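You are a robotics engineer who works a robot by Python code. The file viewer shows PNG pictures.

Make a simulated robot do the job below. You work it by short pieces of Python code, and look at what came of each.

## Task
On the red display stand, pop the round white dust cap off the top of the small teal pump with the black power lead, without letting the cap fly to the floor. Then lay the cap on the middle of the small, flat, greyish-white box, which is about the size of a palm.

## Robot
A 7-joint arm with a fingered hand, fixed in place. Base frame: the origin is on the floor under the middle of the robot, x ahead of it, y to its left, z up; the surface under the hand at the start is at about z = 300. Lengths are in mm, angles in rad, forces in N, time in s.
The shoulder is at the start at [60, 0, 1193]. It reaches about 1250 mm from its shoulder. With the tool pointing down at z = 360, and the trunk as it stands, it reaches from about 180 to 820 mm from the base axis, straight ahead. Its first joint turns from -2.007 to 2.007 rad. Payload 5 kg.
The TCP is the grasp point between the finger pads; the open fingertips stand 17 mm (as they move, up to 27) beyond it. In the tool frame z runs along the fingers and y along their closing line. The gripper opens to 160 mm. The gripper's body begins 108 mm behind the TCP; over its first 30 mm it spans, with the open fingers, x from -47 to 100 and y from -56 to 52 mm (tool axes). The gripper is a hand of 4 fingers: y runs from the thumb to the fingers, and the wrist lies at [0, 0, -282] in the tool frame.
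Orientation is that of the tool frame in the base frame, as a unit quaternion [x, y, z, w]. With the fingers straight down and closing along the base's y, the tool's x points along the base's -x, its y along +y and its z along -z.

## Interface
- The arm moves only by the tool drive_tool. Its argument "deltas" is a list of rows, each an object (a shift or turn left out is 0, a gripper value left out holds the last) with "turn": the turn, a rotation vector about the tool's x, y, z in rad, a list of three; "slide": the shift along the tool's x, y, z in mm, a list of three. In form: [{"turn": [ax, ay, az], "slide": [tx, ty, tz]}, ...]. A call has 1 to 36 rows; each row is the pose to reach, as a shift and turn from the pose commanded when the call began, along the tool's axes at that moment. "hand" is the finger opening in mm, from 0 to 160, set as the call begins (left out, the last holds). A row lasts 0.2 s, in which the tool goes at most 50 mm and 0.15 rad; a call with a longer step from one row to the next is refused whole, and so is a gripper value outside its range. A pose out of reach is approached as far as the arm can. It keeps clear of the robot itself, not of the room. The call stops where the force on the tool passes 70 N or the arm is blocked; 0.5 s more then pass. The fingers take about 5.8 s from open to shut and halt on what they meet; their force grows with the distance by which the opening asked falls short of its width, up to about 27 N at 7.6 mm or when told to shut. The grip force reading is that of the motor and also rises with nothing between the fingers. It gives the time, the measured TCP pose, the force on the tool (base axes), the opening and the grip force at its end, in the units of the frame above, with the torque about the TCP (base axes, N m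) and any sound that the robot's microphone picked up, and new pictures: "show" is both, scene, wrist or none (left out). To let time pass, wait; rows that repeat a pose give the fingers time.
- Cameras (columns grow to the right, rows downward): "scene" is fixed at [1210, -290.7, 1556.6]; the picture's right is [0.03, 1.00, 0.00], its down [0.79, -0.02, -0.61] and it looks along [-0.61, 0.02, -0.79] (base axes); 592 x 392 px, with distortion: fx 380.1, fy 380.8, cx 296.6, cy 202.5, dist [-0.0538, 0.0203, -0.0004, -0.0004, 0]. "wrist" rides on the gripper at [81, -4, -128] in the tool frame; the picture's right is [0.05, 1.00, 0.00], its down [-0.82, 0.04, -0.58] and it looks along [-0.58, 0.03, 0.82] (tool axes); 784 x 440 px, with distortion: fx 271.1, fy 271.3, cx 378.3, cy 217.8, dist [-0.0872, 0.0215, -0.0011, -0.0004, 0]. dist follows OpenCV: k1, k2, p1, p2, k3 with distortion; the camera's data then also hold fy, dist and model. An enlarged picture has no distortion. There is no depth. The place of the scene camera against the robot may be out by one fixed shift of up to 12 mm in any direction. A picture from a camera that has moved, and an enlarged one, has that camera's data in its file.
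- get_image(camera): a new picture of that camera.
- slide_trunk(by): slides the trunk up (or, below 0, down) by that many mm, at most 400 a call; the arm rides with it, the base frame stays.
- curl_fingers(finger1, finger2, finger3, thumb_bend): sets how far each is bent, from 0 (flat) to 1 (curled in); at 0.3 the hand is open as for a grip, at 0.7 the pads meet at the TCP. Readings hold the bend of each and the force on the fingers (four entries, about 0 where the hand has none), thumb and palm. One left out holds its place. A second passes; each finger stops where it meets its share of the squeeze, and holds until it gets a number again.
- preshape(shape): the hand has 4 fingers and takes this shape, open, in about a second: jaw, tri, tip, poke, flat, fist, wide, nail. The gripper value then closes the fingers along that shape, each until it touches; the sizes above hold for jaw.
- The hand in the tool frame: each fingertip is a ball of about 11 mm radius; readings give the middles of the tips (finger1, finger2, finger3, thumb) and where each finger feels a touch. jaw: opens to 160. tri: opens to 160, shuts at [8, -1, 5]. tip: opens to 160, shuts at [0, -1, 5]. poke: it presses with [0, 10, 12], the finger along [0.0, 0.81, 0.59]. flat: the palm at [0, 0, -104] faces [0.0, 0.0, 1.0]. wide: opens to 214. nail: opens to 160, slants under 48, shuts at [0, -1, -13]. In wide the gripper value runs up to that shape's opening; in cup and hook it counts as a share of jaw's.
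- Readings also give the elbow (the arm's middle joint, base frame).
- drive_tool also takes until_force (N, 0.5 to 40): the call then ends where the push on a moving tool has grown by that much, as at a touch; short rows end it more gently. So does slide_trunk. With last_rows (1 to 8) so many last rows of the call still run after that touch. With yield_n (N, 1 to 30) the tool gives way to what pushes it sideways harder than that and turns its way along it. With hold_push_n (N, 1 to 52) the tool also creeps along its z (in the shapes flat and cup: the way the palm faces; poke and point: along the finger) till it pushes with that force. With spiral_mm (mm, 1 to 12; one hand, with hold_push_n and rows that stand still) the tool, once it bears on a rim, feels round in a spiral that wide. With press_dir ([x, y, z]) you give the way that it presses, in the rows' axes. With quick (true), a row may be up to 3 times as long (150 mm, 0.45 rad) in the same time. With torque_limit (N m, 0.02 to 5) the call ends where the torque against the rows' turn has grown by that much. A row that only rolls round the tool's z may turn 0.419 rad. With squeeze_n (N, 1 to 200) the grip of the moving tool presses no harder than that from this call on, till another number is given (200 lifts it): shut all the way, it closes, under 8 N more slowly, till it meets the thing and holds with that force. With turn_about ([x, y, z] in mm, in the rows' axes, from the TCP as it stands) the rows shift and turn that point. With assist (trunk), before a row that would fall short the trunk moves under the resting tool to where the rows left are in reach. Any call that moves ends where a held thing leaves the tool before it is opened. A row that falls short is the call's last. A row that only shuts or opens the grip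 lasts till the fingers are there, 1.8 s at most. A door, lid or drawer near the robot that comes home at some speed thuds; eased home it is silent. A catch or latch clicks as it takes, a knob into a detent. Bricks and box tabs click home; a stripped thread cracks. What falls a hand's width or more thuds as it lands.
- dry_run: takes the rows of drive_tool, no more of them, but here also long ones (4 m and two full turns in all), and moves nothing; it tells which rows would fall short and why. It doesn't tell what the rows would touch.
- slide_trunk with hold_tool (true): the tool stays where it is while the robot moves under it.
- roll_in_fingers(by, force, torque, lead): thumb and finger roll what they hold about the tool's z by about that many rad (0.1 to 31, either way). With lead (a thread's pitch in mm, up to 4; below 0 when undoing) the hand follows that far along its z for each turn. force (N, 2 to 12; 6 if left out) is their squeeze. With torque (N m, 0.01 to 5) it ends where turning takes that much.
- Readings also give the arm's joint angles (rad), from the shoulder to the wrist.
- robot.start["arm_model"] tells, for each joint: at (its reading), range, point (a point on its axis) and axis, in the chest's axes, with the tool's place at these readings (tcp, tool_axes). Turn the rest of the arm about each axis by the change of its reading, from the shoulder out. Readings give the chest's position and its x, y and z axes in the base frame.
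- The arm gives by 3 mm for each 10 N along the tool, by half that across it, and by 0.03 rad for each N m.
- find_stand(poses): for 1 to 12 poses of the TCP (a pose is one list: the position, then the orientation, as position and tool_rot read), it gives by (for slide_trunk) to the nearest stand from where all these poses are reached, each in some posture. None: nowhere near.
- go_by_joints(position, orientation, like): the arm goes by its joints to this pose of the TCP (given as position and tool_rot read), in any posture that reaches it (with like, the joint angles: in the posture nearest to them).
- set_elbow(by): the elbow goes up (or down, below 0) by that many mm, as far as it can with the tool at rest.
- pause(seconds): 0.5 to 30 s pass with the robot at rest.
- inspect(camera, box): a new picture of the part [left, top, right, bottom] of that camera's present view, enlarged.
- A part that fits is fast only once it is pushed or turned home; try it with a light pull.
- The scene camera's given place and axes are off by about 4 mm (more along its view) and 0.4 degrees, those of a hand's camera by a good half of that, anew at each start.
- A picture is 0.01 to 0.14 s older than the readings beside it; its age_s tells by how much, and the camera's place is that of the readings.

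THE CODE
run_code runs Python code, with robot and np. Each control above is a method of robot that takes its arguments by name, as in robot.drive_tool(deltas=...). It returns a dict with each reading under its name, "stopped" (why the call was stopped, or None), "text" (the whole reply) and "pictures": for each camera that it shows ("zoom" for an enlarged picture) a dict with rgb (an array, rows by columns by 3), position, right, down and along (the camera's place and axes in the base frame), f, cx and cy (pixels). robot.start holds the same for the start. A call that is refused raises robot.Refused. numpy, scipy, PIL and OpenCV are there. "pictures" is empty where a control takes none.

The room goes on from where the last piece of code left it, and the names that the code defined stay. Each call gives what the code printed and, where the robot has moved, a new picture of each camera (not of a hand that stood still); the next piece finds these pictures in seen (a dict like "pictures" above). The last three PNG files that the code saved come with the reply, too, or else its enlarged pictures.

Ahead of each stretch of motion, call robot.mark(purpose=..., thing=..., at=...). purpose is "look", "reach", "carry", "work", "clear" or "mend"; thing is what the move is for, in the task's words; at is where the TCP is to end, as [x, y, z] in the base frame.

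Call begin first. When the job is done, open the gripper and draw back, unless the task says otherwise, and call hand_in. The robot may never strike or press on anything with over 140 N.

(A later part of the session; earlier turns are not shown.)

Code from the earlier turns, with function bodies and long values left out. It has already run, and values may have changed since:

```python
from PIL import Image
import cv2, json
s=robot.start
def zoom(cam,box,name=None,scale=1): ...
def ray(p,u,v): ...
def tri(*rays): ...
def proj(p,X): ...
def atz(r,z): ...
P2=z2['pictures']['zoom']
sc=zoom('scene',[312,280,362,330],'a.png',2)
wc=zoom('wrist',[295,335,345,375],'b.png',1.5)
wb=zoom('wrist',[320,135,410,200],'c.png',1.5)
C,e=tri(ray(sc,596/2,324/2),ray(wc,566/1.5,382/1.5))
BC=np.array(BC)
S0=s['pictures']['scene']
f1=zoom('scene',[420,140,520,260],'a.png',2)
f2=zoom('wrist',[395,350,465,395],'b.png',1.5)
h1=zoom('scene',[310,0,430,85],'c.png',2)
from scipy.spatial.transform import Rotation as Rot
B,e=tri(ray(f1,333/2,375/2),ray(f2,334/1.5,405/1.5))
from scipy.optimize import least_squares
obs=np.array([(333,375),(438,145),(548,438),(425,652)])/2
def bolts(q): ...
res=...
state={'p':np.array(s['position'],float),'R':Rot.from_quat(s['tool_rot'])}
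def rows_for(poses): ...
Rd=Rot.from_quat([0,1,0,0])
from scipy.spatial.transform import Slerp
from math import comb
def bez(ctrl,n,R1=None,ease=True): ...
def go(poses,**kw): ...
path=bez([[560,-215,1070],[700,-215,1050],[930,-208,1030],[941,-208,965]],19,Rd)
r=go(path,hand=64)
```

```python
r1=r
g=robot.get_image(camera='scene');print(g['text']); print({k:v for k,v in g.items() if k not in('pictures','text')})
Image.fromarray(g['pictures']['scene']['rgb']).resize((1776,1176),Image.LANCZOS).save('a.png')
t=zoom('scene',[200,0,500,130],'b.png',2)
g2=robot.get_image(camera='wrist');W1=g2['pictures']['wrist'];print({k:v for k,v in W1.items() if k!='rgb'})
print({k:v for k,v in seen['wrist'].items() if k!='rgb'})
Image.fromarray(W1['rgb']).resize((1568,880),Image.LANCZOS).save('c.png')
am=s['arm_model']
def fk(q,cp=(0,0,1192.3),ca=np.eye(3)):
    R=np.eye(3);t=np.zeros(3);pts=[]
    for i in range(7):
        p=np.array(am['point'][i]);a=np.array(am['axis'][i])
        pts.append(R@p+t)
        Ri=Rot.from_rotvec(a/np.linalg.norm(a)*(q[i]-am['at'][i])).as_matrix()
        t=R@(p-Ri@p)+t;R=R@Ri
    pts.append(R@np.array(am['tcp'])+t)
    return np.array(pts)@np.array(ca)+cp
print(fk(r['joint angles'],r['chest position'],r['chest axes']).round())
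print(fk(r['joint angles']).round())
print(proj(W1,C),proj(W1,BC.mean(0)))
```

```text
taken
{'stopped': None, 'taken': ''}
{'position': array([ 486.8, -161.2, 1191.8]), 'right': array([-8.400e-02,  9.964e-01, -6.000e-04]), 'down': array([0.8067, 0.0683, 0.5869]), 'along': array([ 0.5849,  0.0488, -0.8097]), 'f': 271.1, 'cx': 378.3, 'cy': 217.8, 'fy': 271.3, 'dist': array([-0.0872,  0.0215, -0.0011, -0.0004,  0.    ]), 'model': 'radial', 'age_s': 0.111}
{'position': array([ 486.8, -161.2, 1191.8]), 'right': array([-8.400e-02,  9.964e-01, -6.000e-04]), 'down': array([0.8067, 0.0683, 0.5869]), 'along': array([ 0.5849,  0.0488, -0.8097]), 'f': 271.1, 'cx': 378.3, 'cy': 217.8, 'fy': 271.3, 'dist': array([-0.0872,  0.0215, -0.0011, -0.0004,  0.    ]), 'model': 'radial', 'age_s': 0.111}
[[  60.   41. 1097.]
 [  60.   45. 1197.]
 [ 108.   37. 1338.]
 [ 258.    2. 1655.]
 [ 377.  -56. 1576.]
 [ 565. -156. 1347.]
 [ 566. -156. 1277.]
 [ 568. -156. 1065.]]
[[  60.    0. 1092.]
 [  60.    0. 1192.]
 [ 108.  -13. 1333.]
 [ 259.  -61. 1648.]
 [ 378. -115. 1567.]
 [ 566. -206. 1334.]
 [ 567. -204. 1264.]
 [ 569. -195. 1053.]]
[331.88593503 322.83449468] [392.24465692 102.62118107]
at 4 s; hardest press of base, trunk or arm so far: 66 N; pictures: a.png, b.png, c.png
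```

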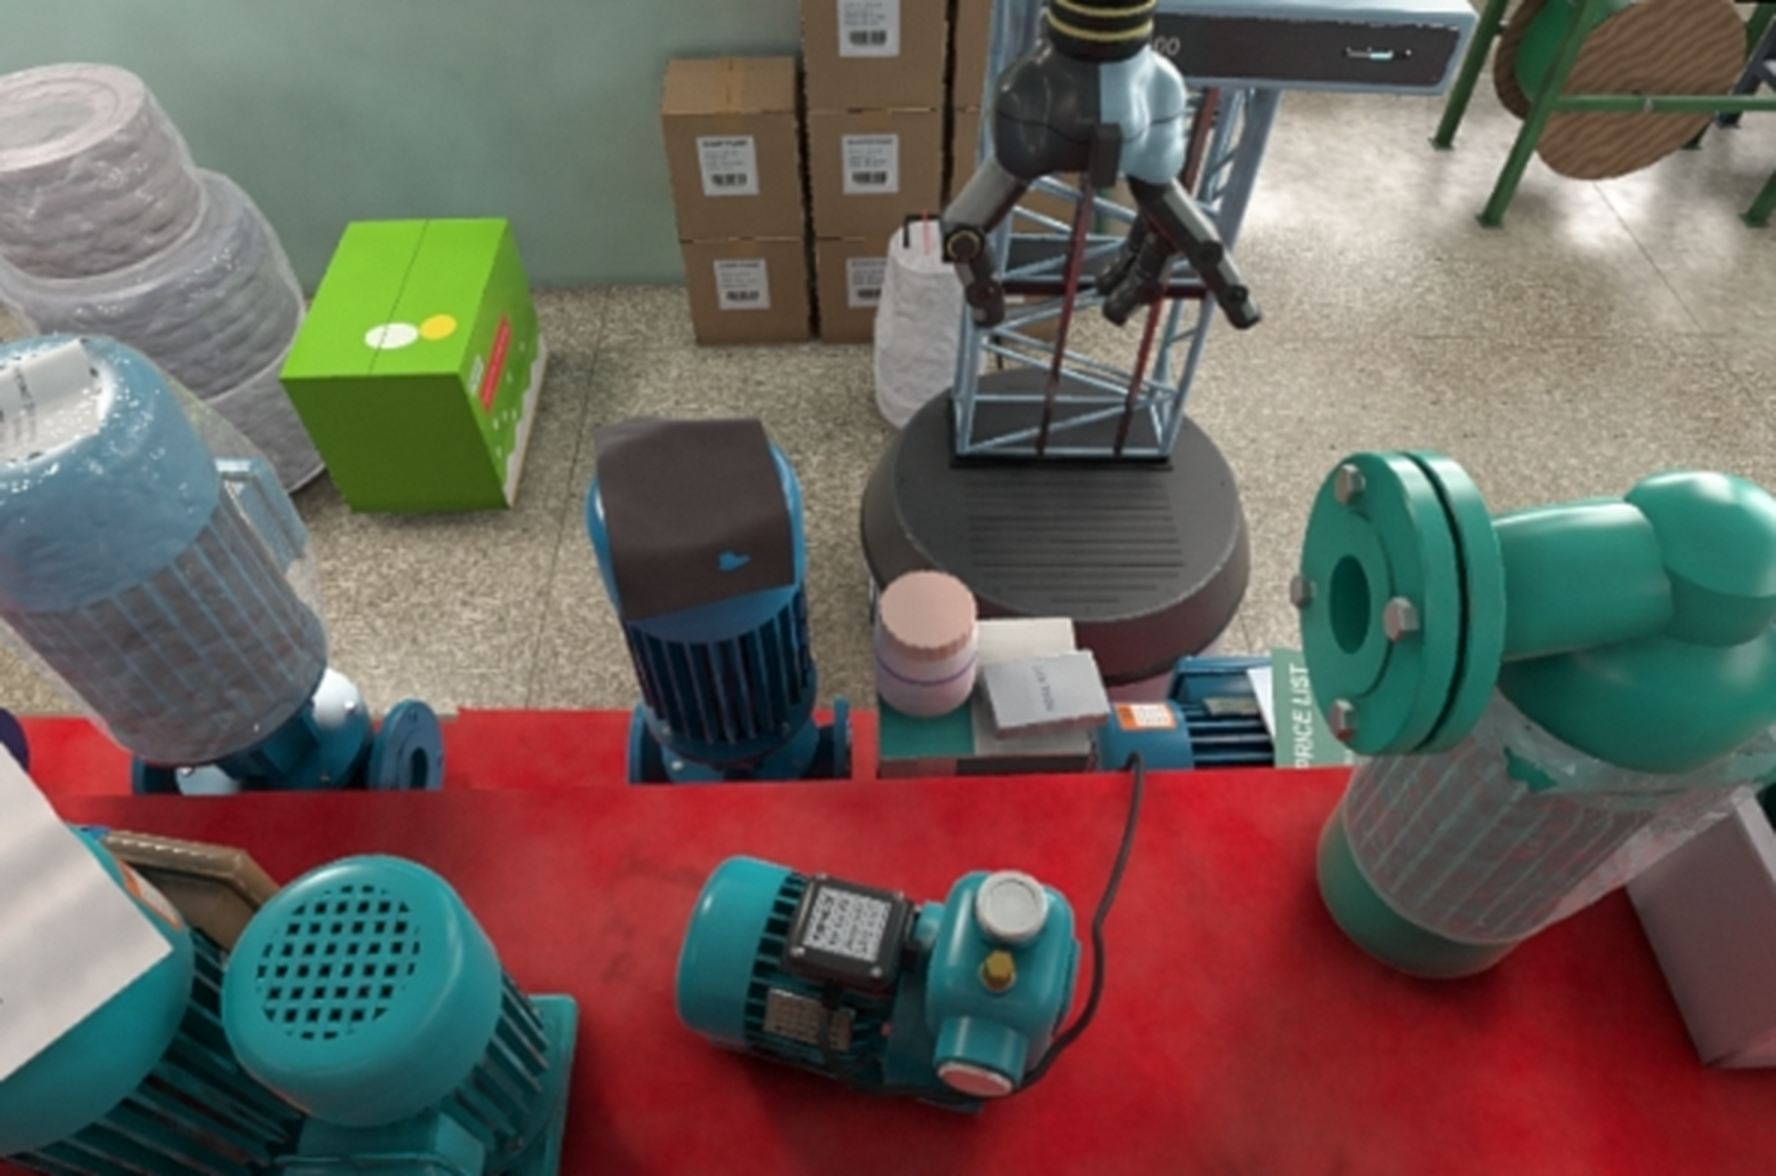

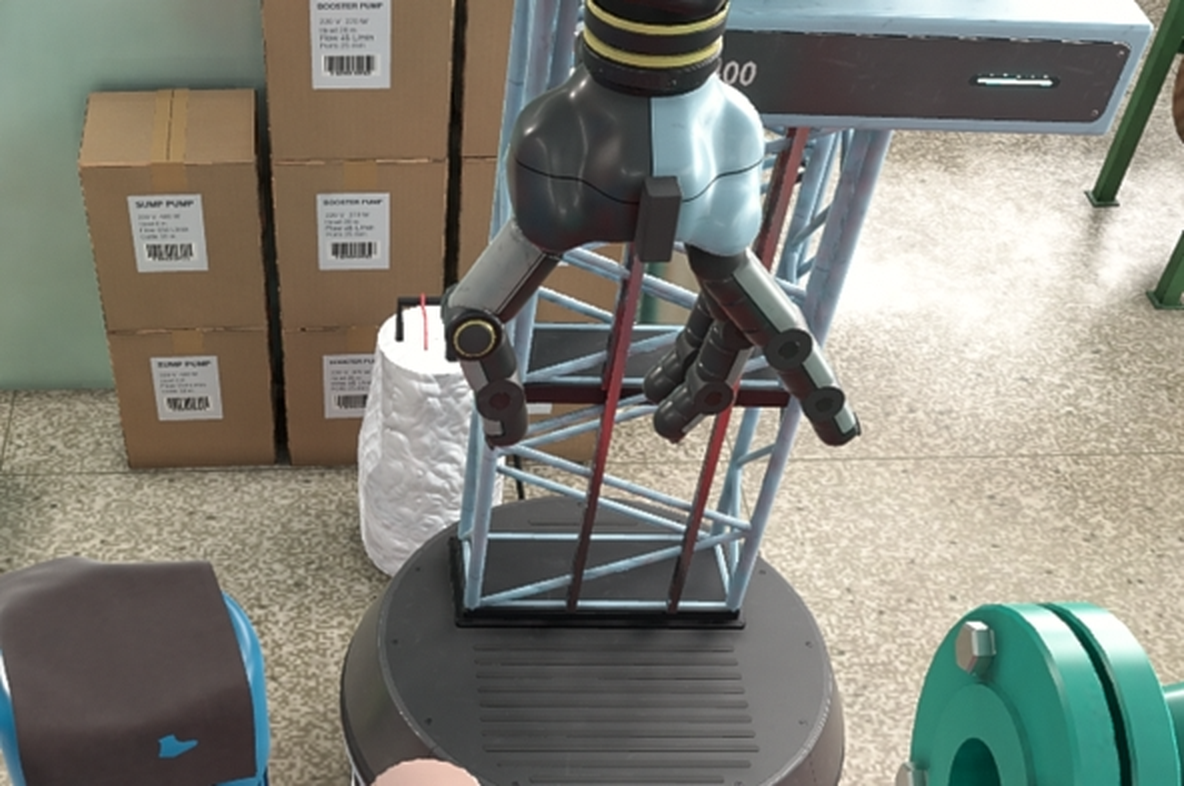

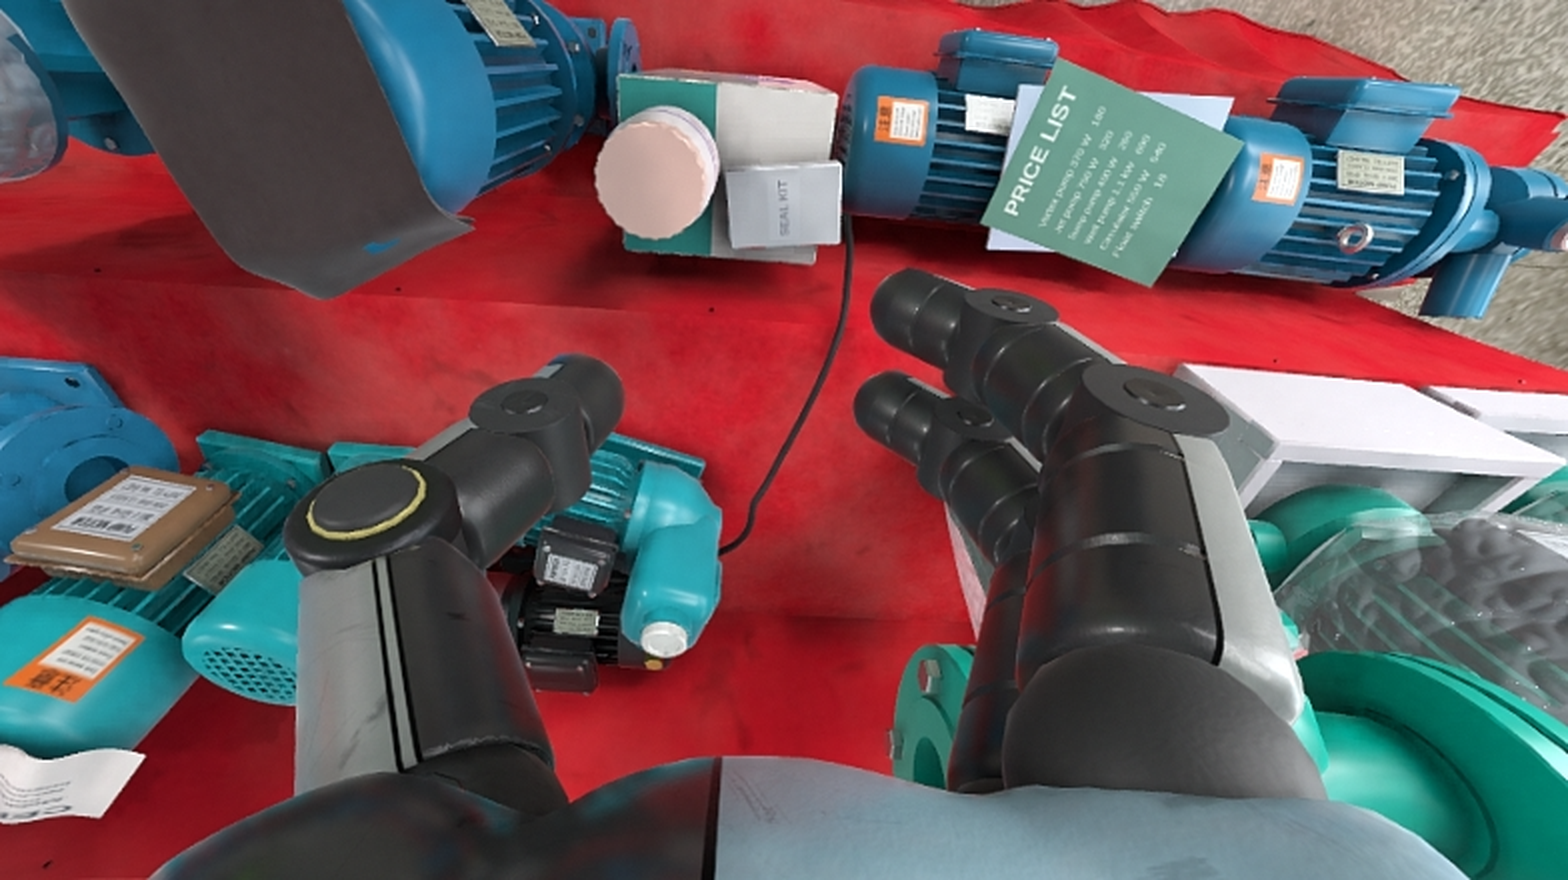

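```python
robot.mark(purpose='mend',thing='forearm off the unseen obstacle',at=[515,-122,1060])
r=go(bez([[560,-140,1065],[515,-122,1060]],14,Rd))
print(fk(r['joint angles'],r['chest position'],r['chest axes']).round())
```

```text
time_s: 6.8
position: [515.1, -121.3, 1058.3]
tool_rot: [0.002, 1.0, 0.002, 0.002]
ft_force: [-0.7, 0.3, -0.3]
moment: [0.01, 0.0, -0.01]
width: 63.8
finger_force: 0.0
shape: tri
bend: [0.54, 0.54, 0.03, 0.54]
finger forces: [0.1, 0.0, 0.0, 0.0, 0.1, 0.0]
fingertips: [[30.1, 42.6, 5.8], [0.4, 42.5, 6.2], [-29.6, 121.0, -12.1], [-0.7, -44.9, 3.4]]
joint angles: [0.14, 0.213, -0.138, 2.251, 0.049, 0.677, -1.88]
elbow: [207.3, -26.6, 1669.1]
joints allow a turn about the tool's z of: [5.934, -1.222]
the forearm leant on something, up to 56 N
trunk travel left (down, up): [-549.0, 441.0]
chest position: [-1.1, 1.2, 1193.2]
chest axes: [[1.0, 0.0, 0.0001], [0.0, 1.0, 0.0], [-0.0001, 0.0, 1.0]]
hardest press of base, trunk or arm so far: 66 N
stops so far: 1
[[ 5.900e+01  1.000e+00  1.093e+03]
 [ 5.900e+01  1.000e+00  1.193e+03]
 [ 9.000e+01 -3.000e+00  1.340e+03]
 [ 2.040e+02 -2.500e+01  1.672e+03]
 [ 3.250e+02 -6.200e+01  1.585e+03]
 [ 5.120e+02 -1.220e+02  1.341e+03]
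 [ 5.130e+02 -1.220e+02  1.271e+03]
 [ 5.130e+02 -1.220e+02  1.059e+03]]
at 7 s; hardest press of base, trunk or arm so far: 66 N; pictures: scene, wrist
```

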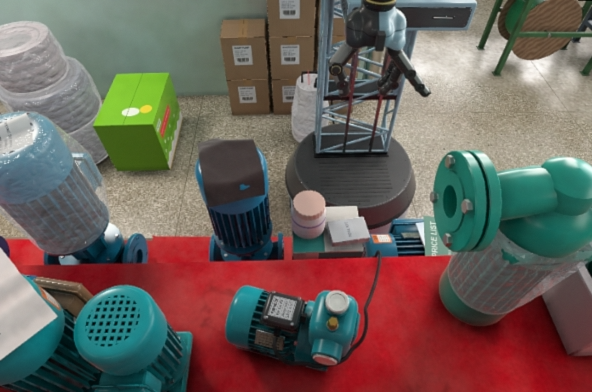

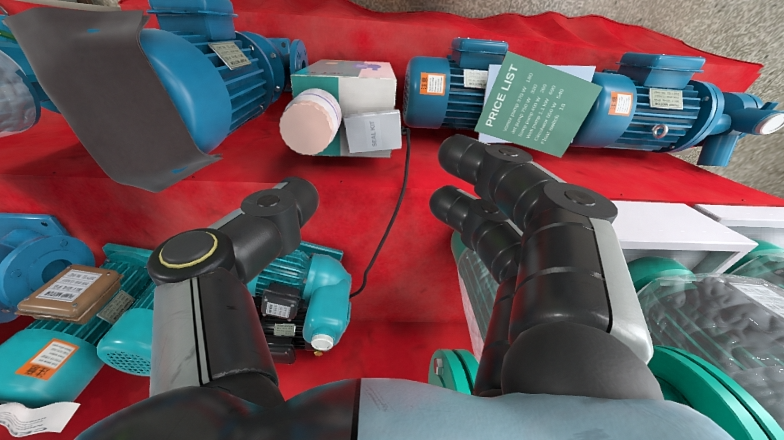

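```python
np.set_printoptions(suppress=True,precision=2)
o,d=ray(S0,350,0)
ztop=lambda x:o[2]+(x-o[0])*d[2]/d[0]
print([(x,round(ztop(x))) for x in (400,500,565,600,650,700,800,940)])
def elbow(w,zs):
    sh=np.array([60,0,zs]);v=w-sh;D=np.linalg.norm(v);L1,L2=501,462.8
    a=np.arccos(min(1,(L1**2+D*D-L2**2)/(2*L1*D)));h=v.copy();h[2]=0;el=np.arctan2(v[2],np.linalg.norm(h));h/=np.linalg.norm(h)
    return sh+L1*(np.cos(a+el)*h+np.array([0,0,np.sin(a+el)])),D
keep=state['p'].copy()
state['p']=np.array([515,-122,840.])
for p,_ in bez([[660,-157,850],[790,-190,950],[880,-200,960],[941,-208,950]],16,Rd):
    w=p+[0,0,282];e,D=elbow(w,973)
    f=lambda x:(e+(w-e)*(x-e[0])/(w[0]-e[0])).round() if e[0]<x<w[0] else None
    print(p.round(),e.round(),round(D),f(500),f(600))
state['p']=keep
W2=seen['wrist']
wc2=zoom('wrist',[300,322,346,362],'a.png',1.5)
print(proj(wc2,C)*1.5)
```

```text
[(400, 1199), (500, 1243), (565, 1272), (600, 1287), (650, 1309), (700, 1331), (800, 1375), (940, 1437)]
[ 520. -123.  840.] [ 205.  -39. 1451.] 499 [ 500. -118. 1143.] None
[ 534. -127.  842.] [ 214.  -41. 1448.] 513 [ 500. -118. 1158.] None
[ 555. -132.  845.] [ 228.  -45. 1443.] 535 [ 500. -117. 1181.] None
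[ 583. -138.  851.] [ 245.  -49. 1436.] 564 [ 500. -116. 1207.] None
[ 615. -146.  860.] [ 263.  -53. 1428.] 598 [ 500. -116. 1236.] [ 600. -142. 1154.]
[ 650. -154.  872.] [ 282.  -58. 1418.] 636 [ 500. -115. 1262.] [ 600. -141. 1190.]
[ 688. -163.  887.] [ 303.  -63. 1406.] 677 [ 500. -114. 1285.] [ 600. -140. 1223.]
[ 726. -172.  902.] [ 326.  -68. 1392.] 719 [ 500. -113. 1302.] [ 600. -139. 1250.]
[ 764. -180.  918.] [ 349.  -74. 1375.] 761 [ 500. -112. 1311.] [ 600. -138. 1269.]
[ 802. -187.  931.] [ 375.  -79. 1355.] 802 [ 500. -111. 1313.] [ 600. -136. 1280.]
[ 838. -193.  942.] [ 401.  -85. 1330.] 840 [ 500. -109. 1306.] [ 600. -134. 1282.]
[ 871. -199.  950.] [ 427.  -90. 1302.] 874 [ 500. -108. 1290.] [ 600. -132. 1275.]
[ 900. -203.  952.] [ 451.  -94. 1271.] 903 [ 500. -106. 1267.] [ 600. -130. 1259.]
[ 922. -206.  952.] [ 472.  -98. 1241.] 924 [ 500. -105. 1241.] [ 600. -129. 1239.]
[ 936. -207.  951.] [ 486. -101. 1217.] 937 [ 500. -104. 1217.] [ 600. -128. 1221.]
[ 941. -208.  950.] [ 491. -102. 1207.] 942 [ 500. -104. 1207.] [ 600. -127. 1213.]
[592.55 352.81]
at 9 s; hardest press of base, trunk or arm so far: 66 N; pictures: a.png
```

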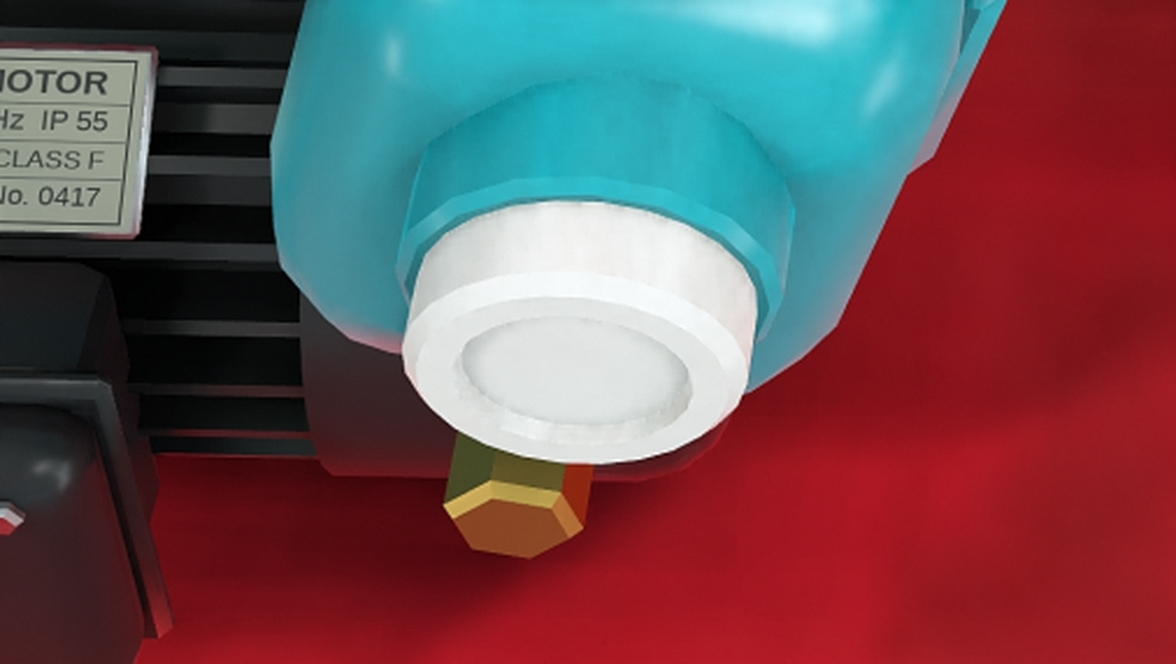

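```python
robot.mark(purpose='reach',thing='round white dust cap',at=[515,-122,840])
r=robot.slide_trunk(by=-220);print(r['text'])
state['p']=state['p']+[0,0,-220]
print(state['p'])
path=bez([[660,-152,850],[790,-186,950],[880,-198,965],[939,-208,955]],26,Rd)
print(robot.dry_run(deltas=rows_for(path))['text'])
```

```text
time_s: 11.9
position: [515.2, -123.5, 839.9]
tool_rot: [0.001, 1.0, 0.002, 0.002]
ft_force: [-0.4, 0.4, -0.7]
moment: [0.02, -0.01, 0.01]
width: 63.8
finger_force: 0.2
shape: tri
bend: [0.54, 0.54, 0.03, 0.54]
finger forces: [0.1, 0.1, 0.0, 0.0, 0.0, 0.1]
fingertips: [[30.1, 42.6, 5.8], [0.4, 42.5, 6.2], [-29.6, 121.0, -12.1], [-0.7, -44.9, 3.4]]
joint angles: [0.136, 0.215, -0.141, 2.25, 0.052, 0.677, -1.883]
elbow: [205.6, -25.6, 1452.6]
trunk travel left (down, up): [-329.0, 661.0]
chest position: [0.9, -0.9, 973.5]
chest axes: [[1.0, 0.0, -0.0001], [0.0, 1.0, 0.0], [0.0001, 0.0, 1.0]]
hardest press of base, trunk or arm so far: 66 N
stops so far: 1
[ 515. -122.  840.]
every row is in reach
fingertips at the last pose, as now bent (base frame): [[909.0, -167.0, 949.0], [939.0, -167.0, 949.0], [969.0, -88.0, 967.0], [939.0, -254.0, 951.0]]
at 12 s; hardest press of base, trunk or arm so far: 66 N; pictures: scene, wrist
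```

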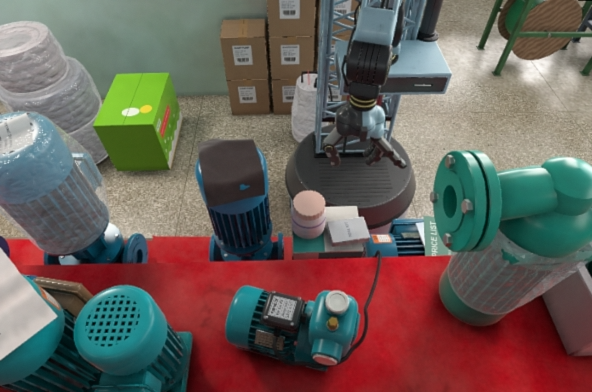

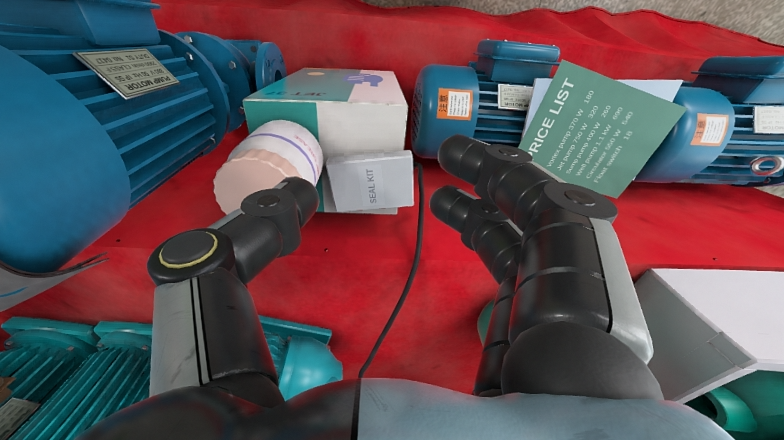

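```python
wb3=zoom('wrist',[310,140,430,220],'a.png',1.5)
W3=seen['wrist']
robot.mark(purpose='reach',thing='round white dust cap',at=[939,-208,955])
r=go(path)
```

```text
time_s: 17.6
position: [937.8, -209.6, 953.7]
tool_rot: [0.001, 1.0, 0.002, 0.002]
ft_force: [0.0, 0.3, -0.2]
moment: [0.0, 0.02, 0.0]
width: 63.8
finger_force: 0.1
shape: tri
bend: [0.54, 0.54, 0.03, 0.54]
finger forces: [0.0, 0.0, 0.1, 0.0, 0.0, 0.0]
fingertips: [[30.1, 42.6, 5.8], [0.4, 42.5, 6.2], [-29.6, 121.0, -12.1], [-0.7, -44.9, 3.4]]
joint angles: [0.206, 0.988, -0.093, 0.628, 0.08, 1.525, -1.829]
elbow: [491.0, -94.2, 1209.0]
joints allow a turn about the tool's z of: [5.061, -1.222]
trunk travel left (down, up): [-329.0, 661.0]
chest position: [1.1, -1.1, 973.0]
chest axes: [[1.0, 0.0, -0.0003], [0.0, 1.0, 0.0001], [0.0003, -0.0001, 1.0]]
hardest press of base, trunk or arm so far: 66 N
stops so far: 1
at 18 s; hardest press of base, trunk or arm so far: 66 N; pictures: scene, wrist, a.png
```

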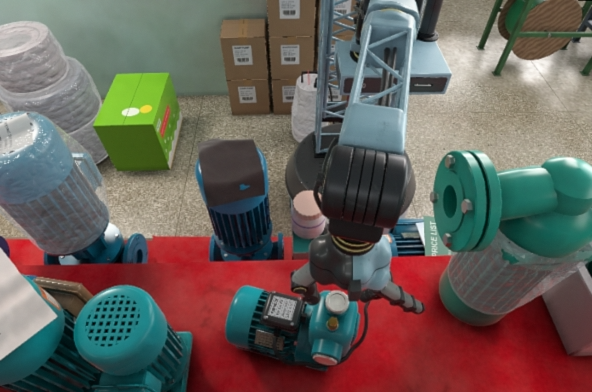

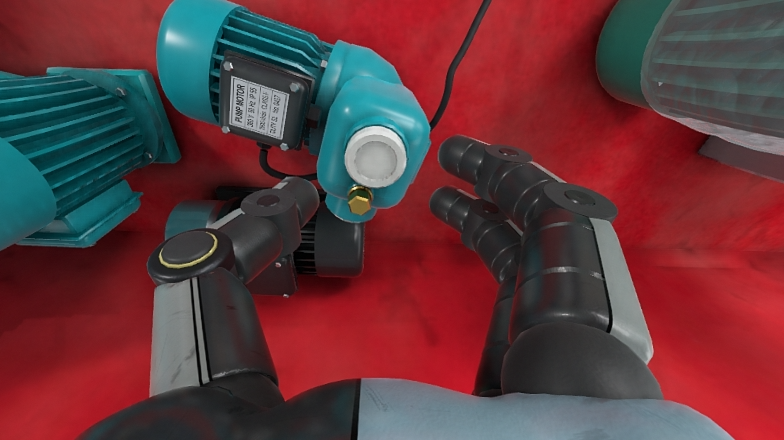

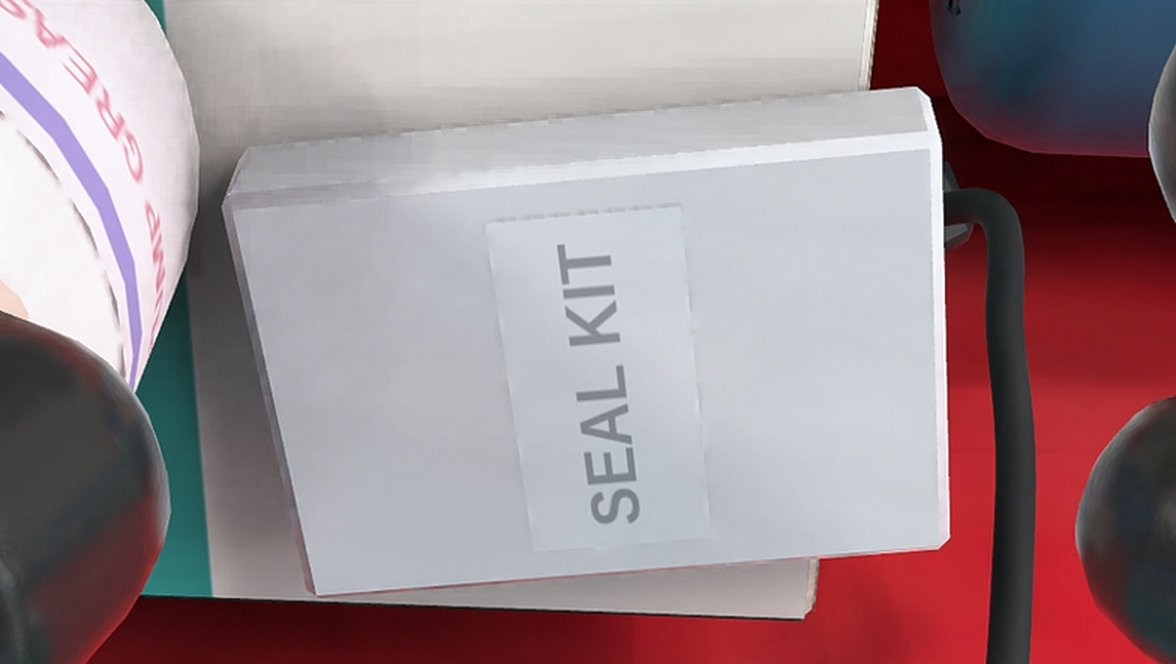

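```python
r4=r
wc4=zoom('wrist',[335,115,420,220],'a.png',2)
sc4=zoom('scene',[285,265,395,335],'b.png',2.5)
wf4=zoom('wrist',[260,110,500,240],'c.png',2)
R=Rot.from_quat(r['tool_rot'])
print('cap',proj(wc4,C)*2,proj(sc4,C)*2.5)
for t in r['fingertips']:
    X=np.array(r['position'])+R.apply(t);print(X,proj(sc4,X)*2.5,proj(wf4,X)*2)
print(wc4['f'],wc4['position'],wf4['f'])
```

```text
cap [800.82 419.12] [702.27 495.7 ]
[ 907.81 -166.92  947.95] [1023.9   190.23] [1314.14  310.57]
[ 937.51 -167.07  947.67] [1053.72  401.97] [1235.99  620.26]
[967.59 -88.71 966.4 ] [1748.98  549.46] [2043.69 1033.5 ]
[ 938.42 -254.49  950.12] [374.65 419.81] [262.81 603.28]
1131.6 [ 856.6 -213.6 1080.6] 860.2
at 18 s; hardest press of base, trunk or arm so far: 66 N; pictures: a.png, b.png, c.png
```

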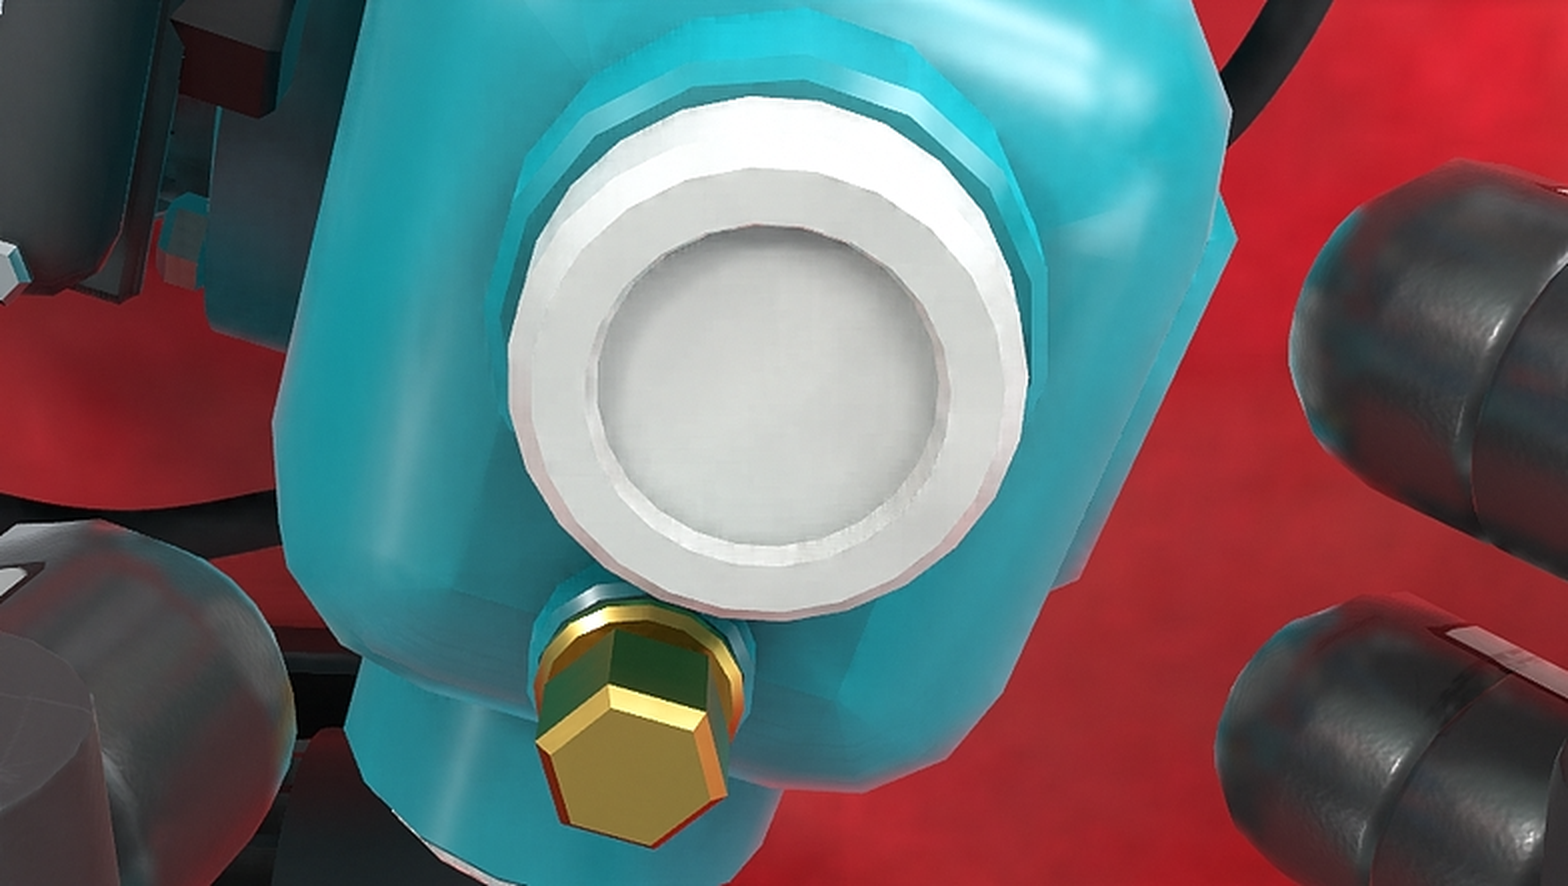

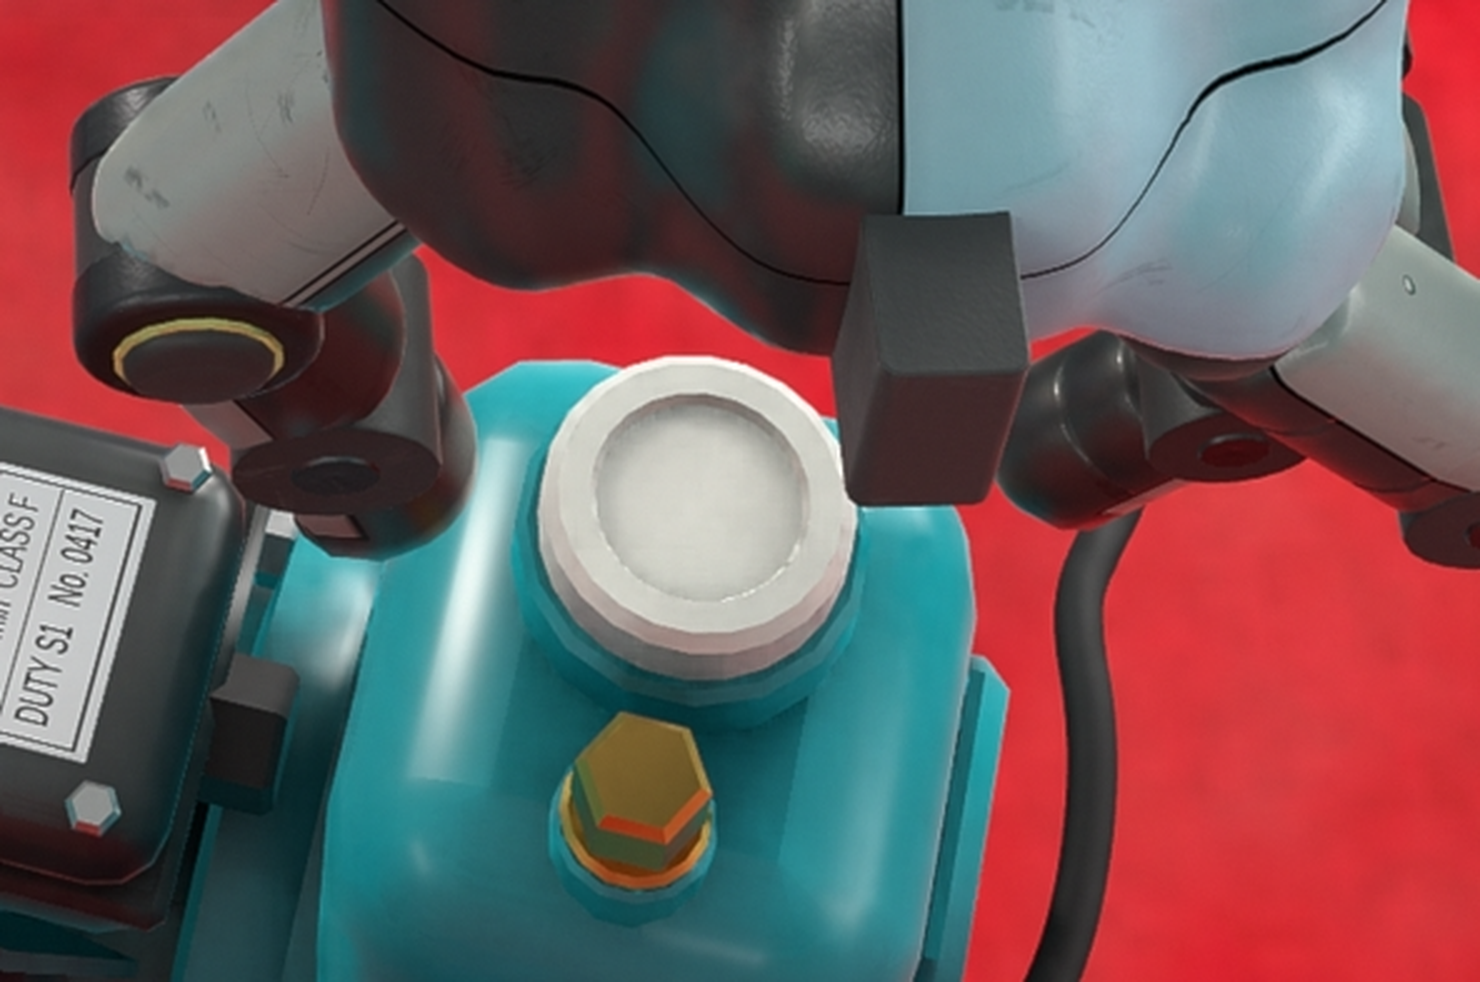

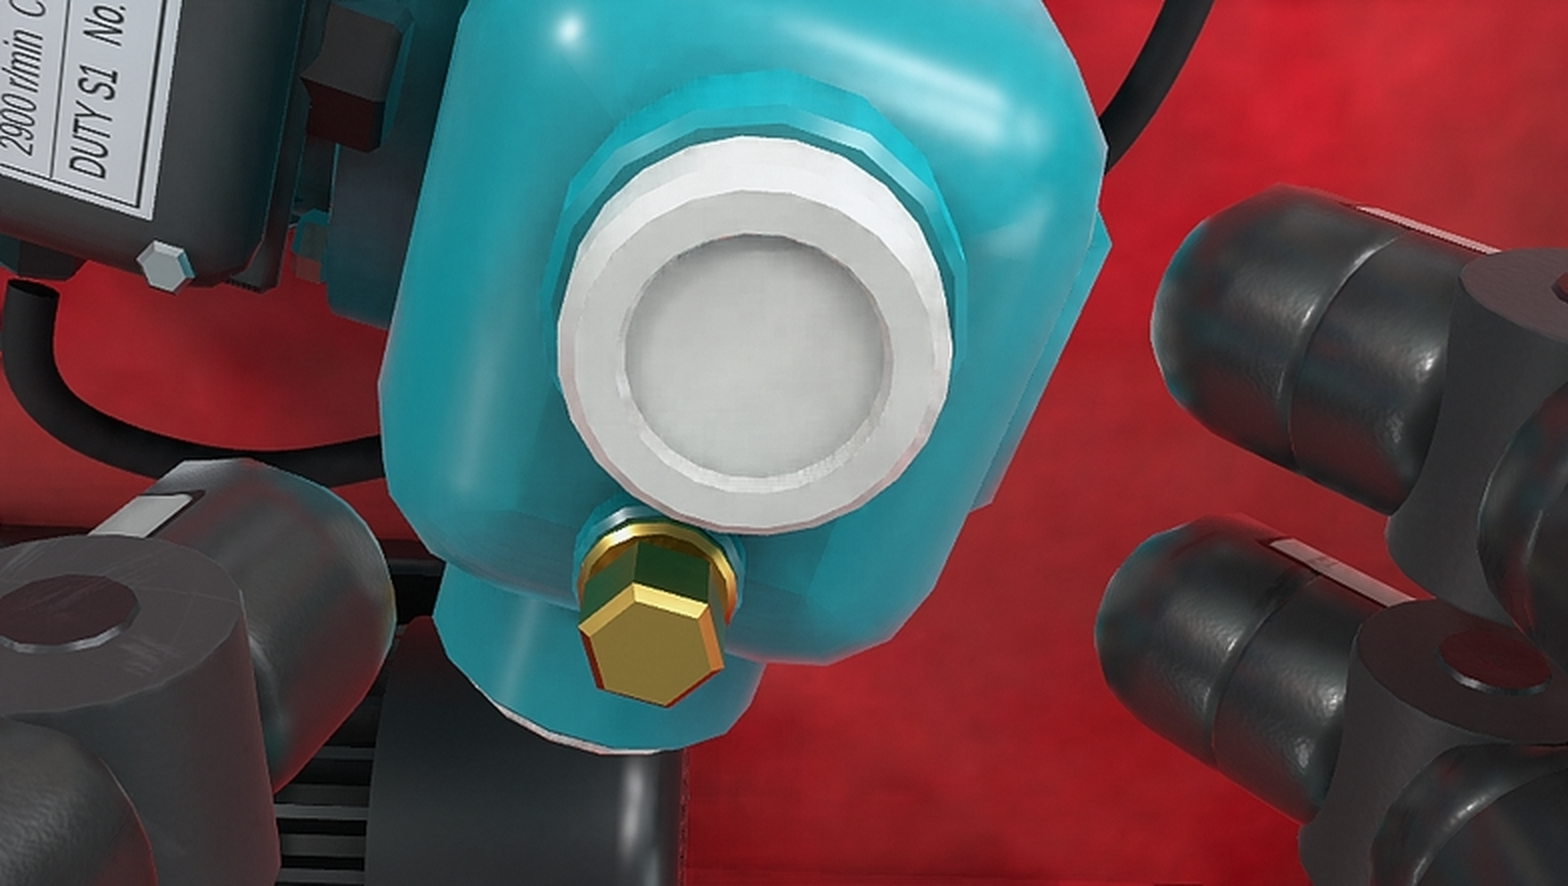

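```python
def sc_(uv,k):return np.array(uv,float)/k
pts={'cap':[(sc,sc_((596,324),2)),(wc,sc_((566,381),1.5)),(wc2,sc_((577,381),1.5)),(wc4,sc_((768,400),2))],
 'plug':[(sc,sc_((530,640),2)),(wc,sc_((510,505),1.5)),(wc2,sc_((512,529),1.5)),(wc4,sc_((631,777),2))],
 'b0':[(P2,sc_((264,182),1)),(wb,sc_((320,222),1.5)),(wb3,sc_((234,210),1.5))],
 'b1':[(P2,sc_((417,161),1)),(wb,sc_((812,179),1.5)),(wb3,sc_((930,149),1.5))],
 'b2':[(P2,sc_((444,250),1)),(wb,sc_((836,479),1.5)),(wb3,sc_((941,546),1.5))],
 'b3':[(P2,sc_((284,271),1)),(wb,sc_((371,514),1.5)),(wb3,sc_((318,594),1.5))]}
tips=[np.array(r4['position'])+R.apply(t) for t in r4['fingertips']]
known=[(sc4,tips[3],sc_((380,460),2.5)),(sc4,tips[1],sc_((1088,440),2.5)),(wf4,tips[0],sc_((1296,328),2)),(wf4,tips[1],sc_((1224,637),2)),(wf4,tips[3],sc_((266,600),2)),
 (h1,np.array([429.2,-197,1073.7]),sc_((204,580),2)),(h1,np.array([460.5,-15.7,1069.8]),sc_((946,637),2))]
def corr(p,q):
    isS=p['position'][0]>1200;e=q[:6] if isS else q[6:12]
    A=np.array([p['right'],p['down'],p['along']]).T;A2=A@Rot.from_rotvec(e[3:]).as_matrix()
    return dict(p,position=p['position']+A@e[:3],right=A2[:,0],down=A2[:,1],along=A2[:,2])
names=list(pts)
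def resid(q):
    out=[q[:3]/5,q[3:6]/.007,q[6:9]/2.2,q[9:12]/.004]
    for i,n in enumerate(names):
        X=q[12+3*i:15+3*i]
        for p,uv in pts[n]:
            D=np.linalg.norm(X-p['position']);sg=.7 if p['position'][0]>1200 else np.hypot(.6,.003*D)
            out.append((proj(corr(p,q),X)-uv)/p['f']*D/sg)
    for p,X,uv in known:
        out.append((proj(corr(p,q),X)-uv)/p['f']*np.linalg.norm(X-p['position'])/1.3)
    return np.concatenate(out)
q0=np.r_[np.zeros(12),C,[970,-220,909],BC.ravel()]
fit=least_squares(resid,q0,x_scale='jac');Q=fit.x
sd=np.sqrt(np.diag(np.linalg.inv(fit.jac.T@fit.jac)))
print(fit.cost,Q[:3],Q[3:6]*1000,Q[6:9],Q[9:12]*1000)
for i,n in enumerate(names):print(n,Q[12+3*i:15+3*i],sd[12+3*i:15+3*i])
C2=Q[12:15];BX=Q[18:].reshape(4,3).mean(0);print('box',BX)
p=corr(wc4,Q)
print('dia',np.linalg.norm(atz(ray(p,508/2,375/2),C2[2]-2)-atz(ray(p,1028/2,380/2),C2[2]-2)))
def draw(p,k,name,circs):
    im=cv2.resize(p['rgb'],None,fx=k,fy=k,interpolation=cv2.INTER_CUBIC);pc=corr(p,Q)
    for rad,dz,col in circs:
        for a in np.linspace(0,2*np.pi,60):
            u=proj(pc,C2+[rad*np.cos(a),rad*np.sin(a),-dz])*k;cv2.circle(im,(int(u[0]),int(u[1])),2,col,-1)
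    Image.fromarray(im).save(name)
cs=[(19.7,0,(255,0,0)),(21.4,1.7,(0,0,255)),(21.4,11,(255,0,255)),(24.4,12.7,(255,255,0))]
draw(wc4,2,'a.png',cs);draw(wc2,1.5,'b.png',cs)
```

```text
12.591448945344055 [-0.07 -2.13  8.4 ] [ 1.39 -1.29  2.63] [ 1.06 -0.84 -0.65] [-0.68 -4.96  1.29]
cap [ 928.96 -211.16  914.23] [0.8  0.74 1.51]
plug [ 965.27 -221.96  913.81] [0.86 0.77 1.52]
b0 [ 576.1  -183.36  654.05] [1.2  1.07 2.13]
b1 [561.82 -79.56 653.08] [1.2  1.1  2.24]
b2 [632.01 -71.06 652.25] [1.27 1.11 2.1 ]
b3 [ 645.54 -175.55  653.87] [1.26 1.07 2.03]
box [ 603.87 -127.38  653.31]
dia 41.14698710851487
at 18 s; hardest press of base, trunk or arm so far: 66 N; pictures: a.png, b.png
```

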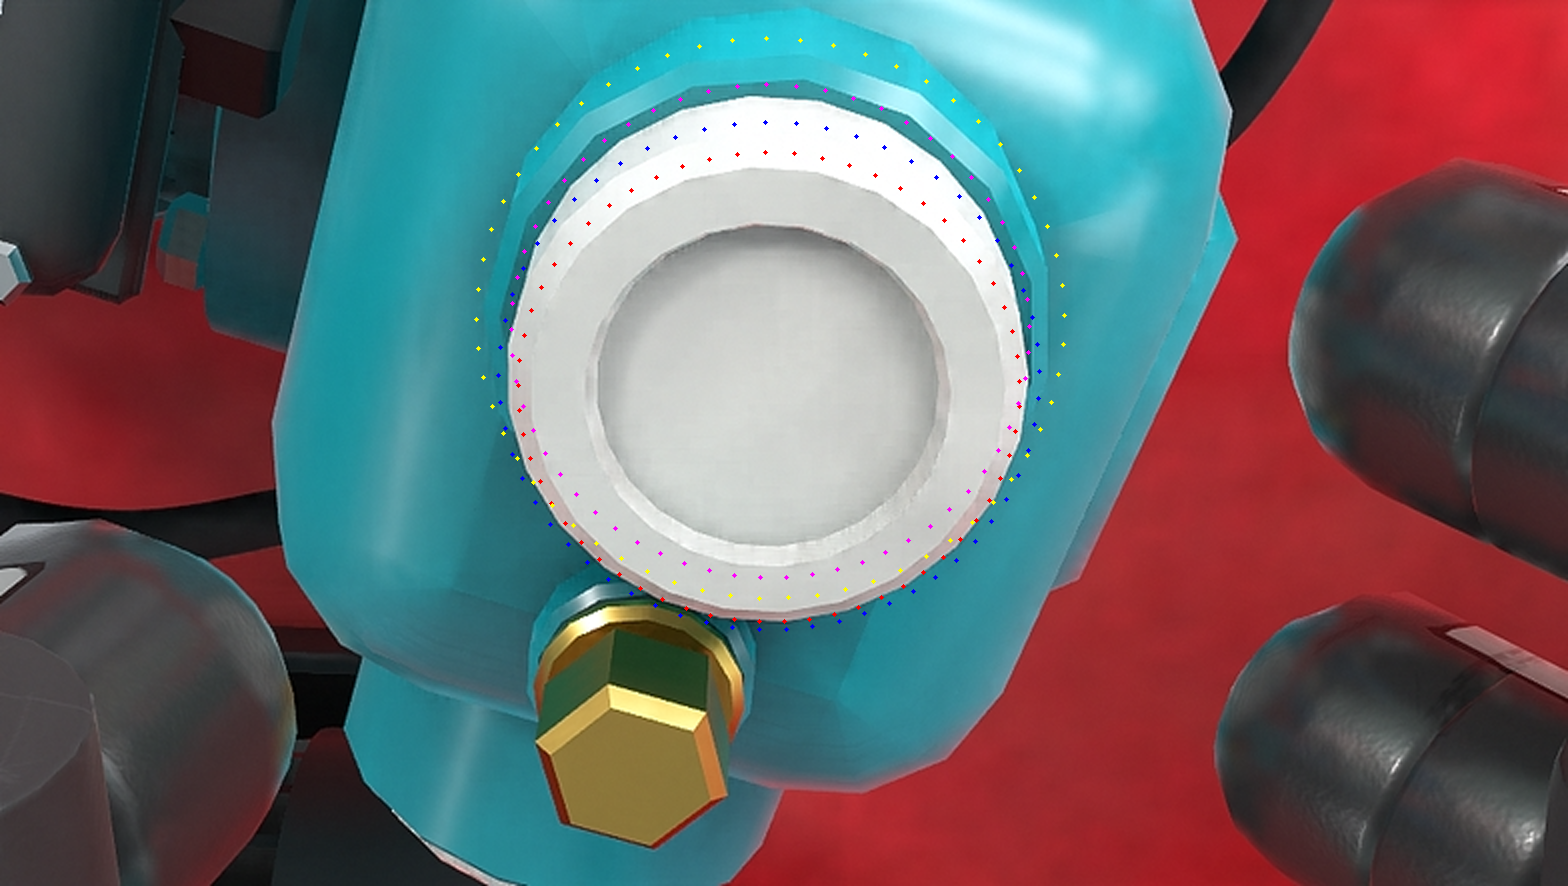

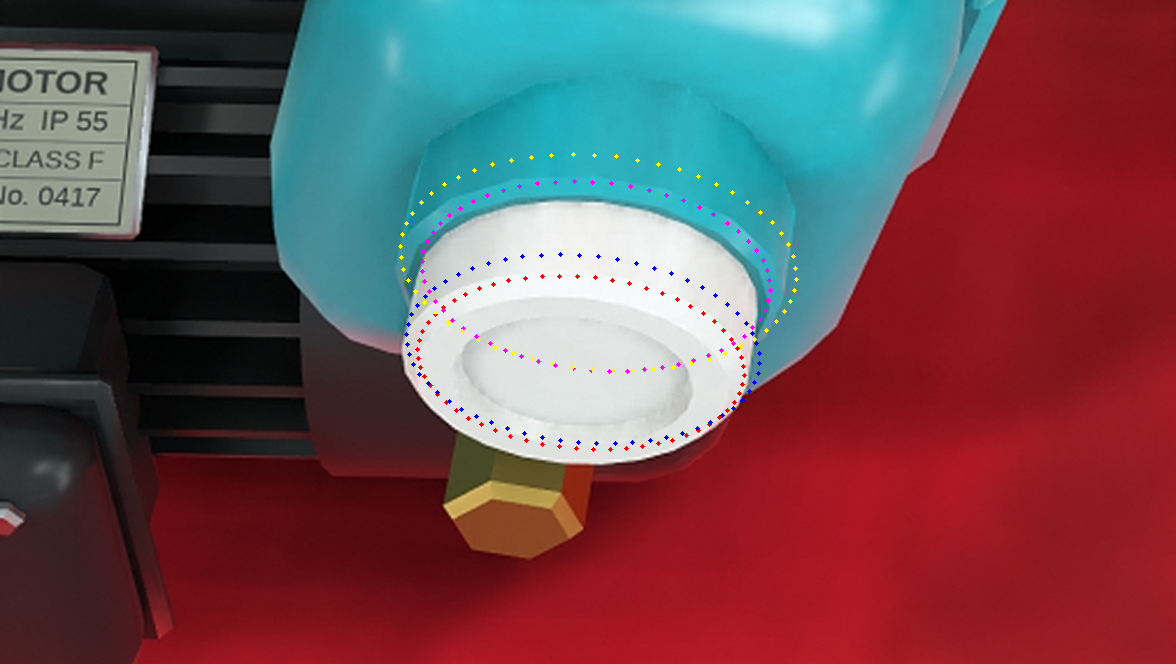

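```python
t1=zoom('scene',[285,268,325,308],'a.png',2)
t2=zoom('scene',[355,278,425,318],'b.png',2)
t3=zoom('wrist',[205,40,325,160],'c.png',2)
for X in tips:print(proj(t1,X)*2,proj(t2,X)*2)
print(t1['f'],t2['f'],np.linalg.norm(tips[3]-t1['position']))
```

```text
[1698.31  195.97] [109.14  49.98]
[1741.92  505.74] [146.34 314.15]
[2759.05  721.5 ] [1013.74  498.15]
[748.5  531.83] [-700.85  336.4 ]
3704.5 3159.2 665.4915853445544
at 18 s; hardest press of base, trunk or arm so far: 66 N; pictures: a.png, b.png, c.png
```

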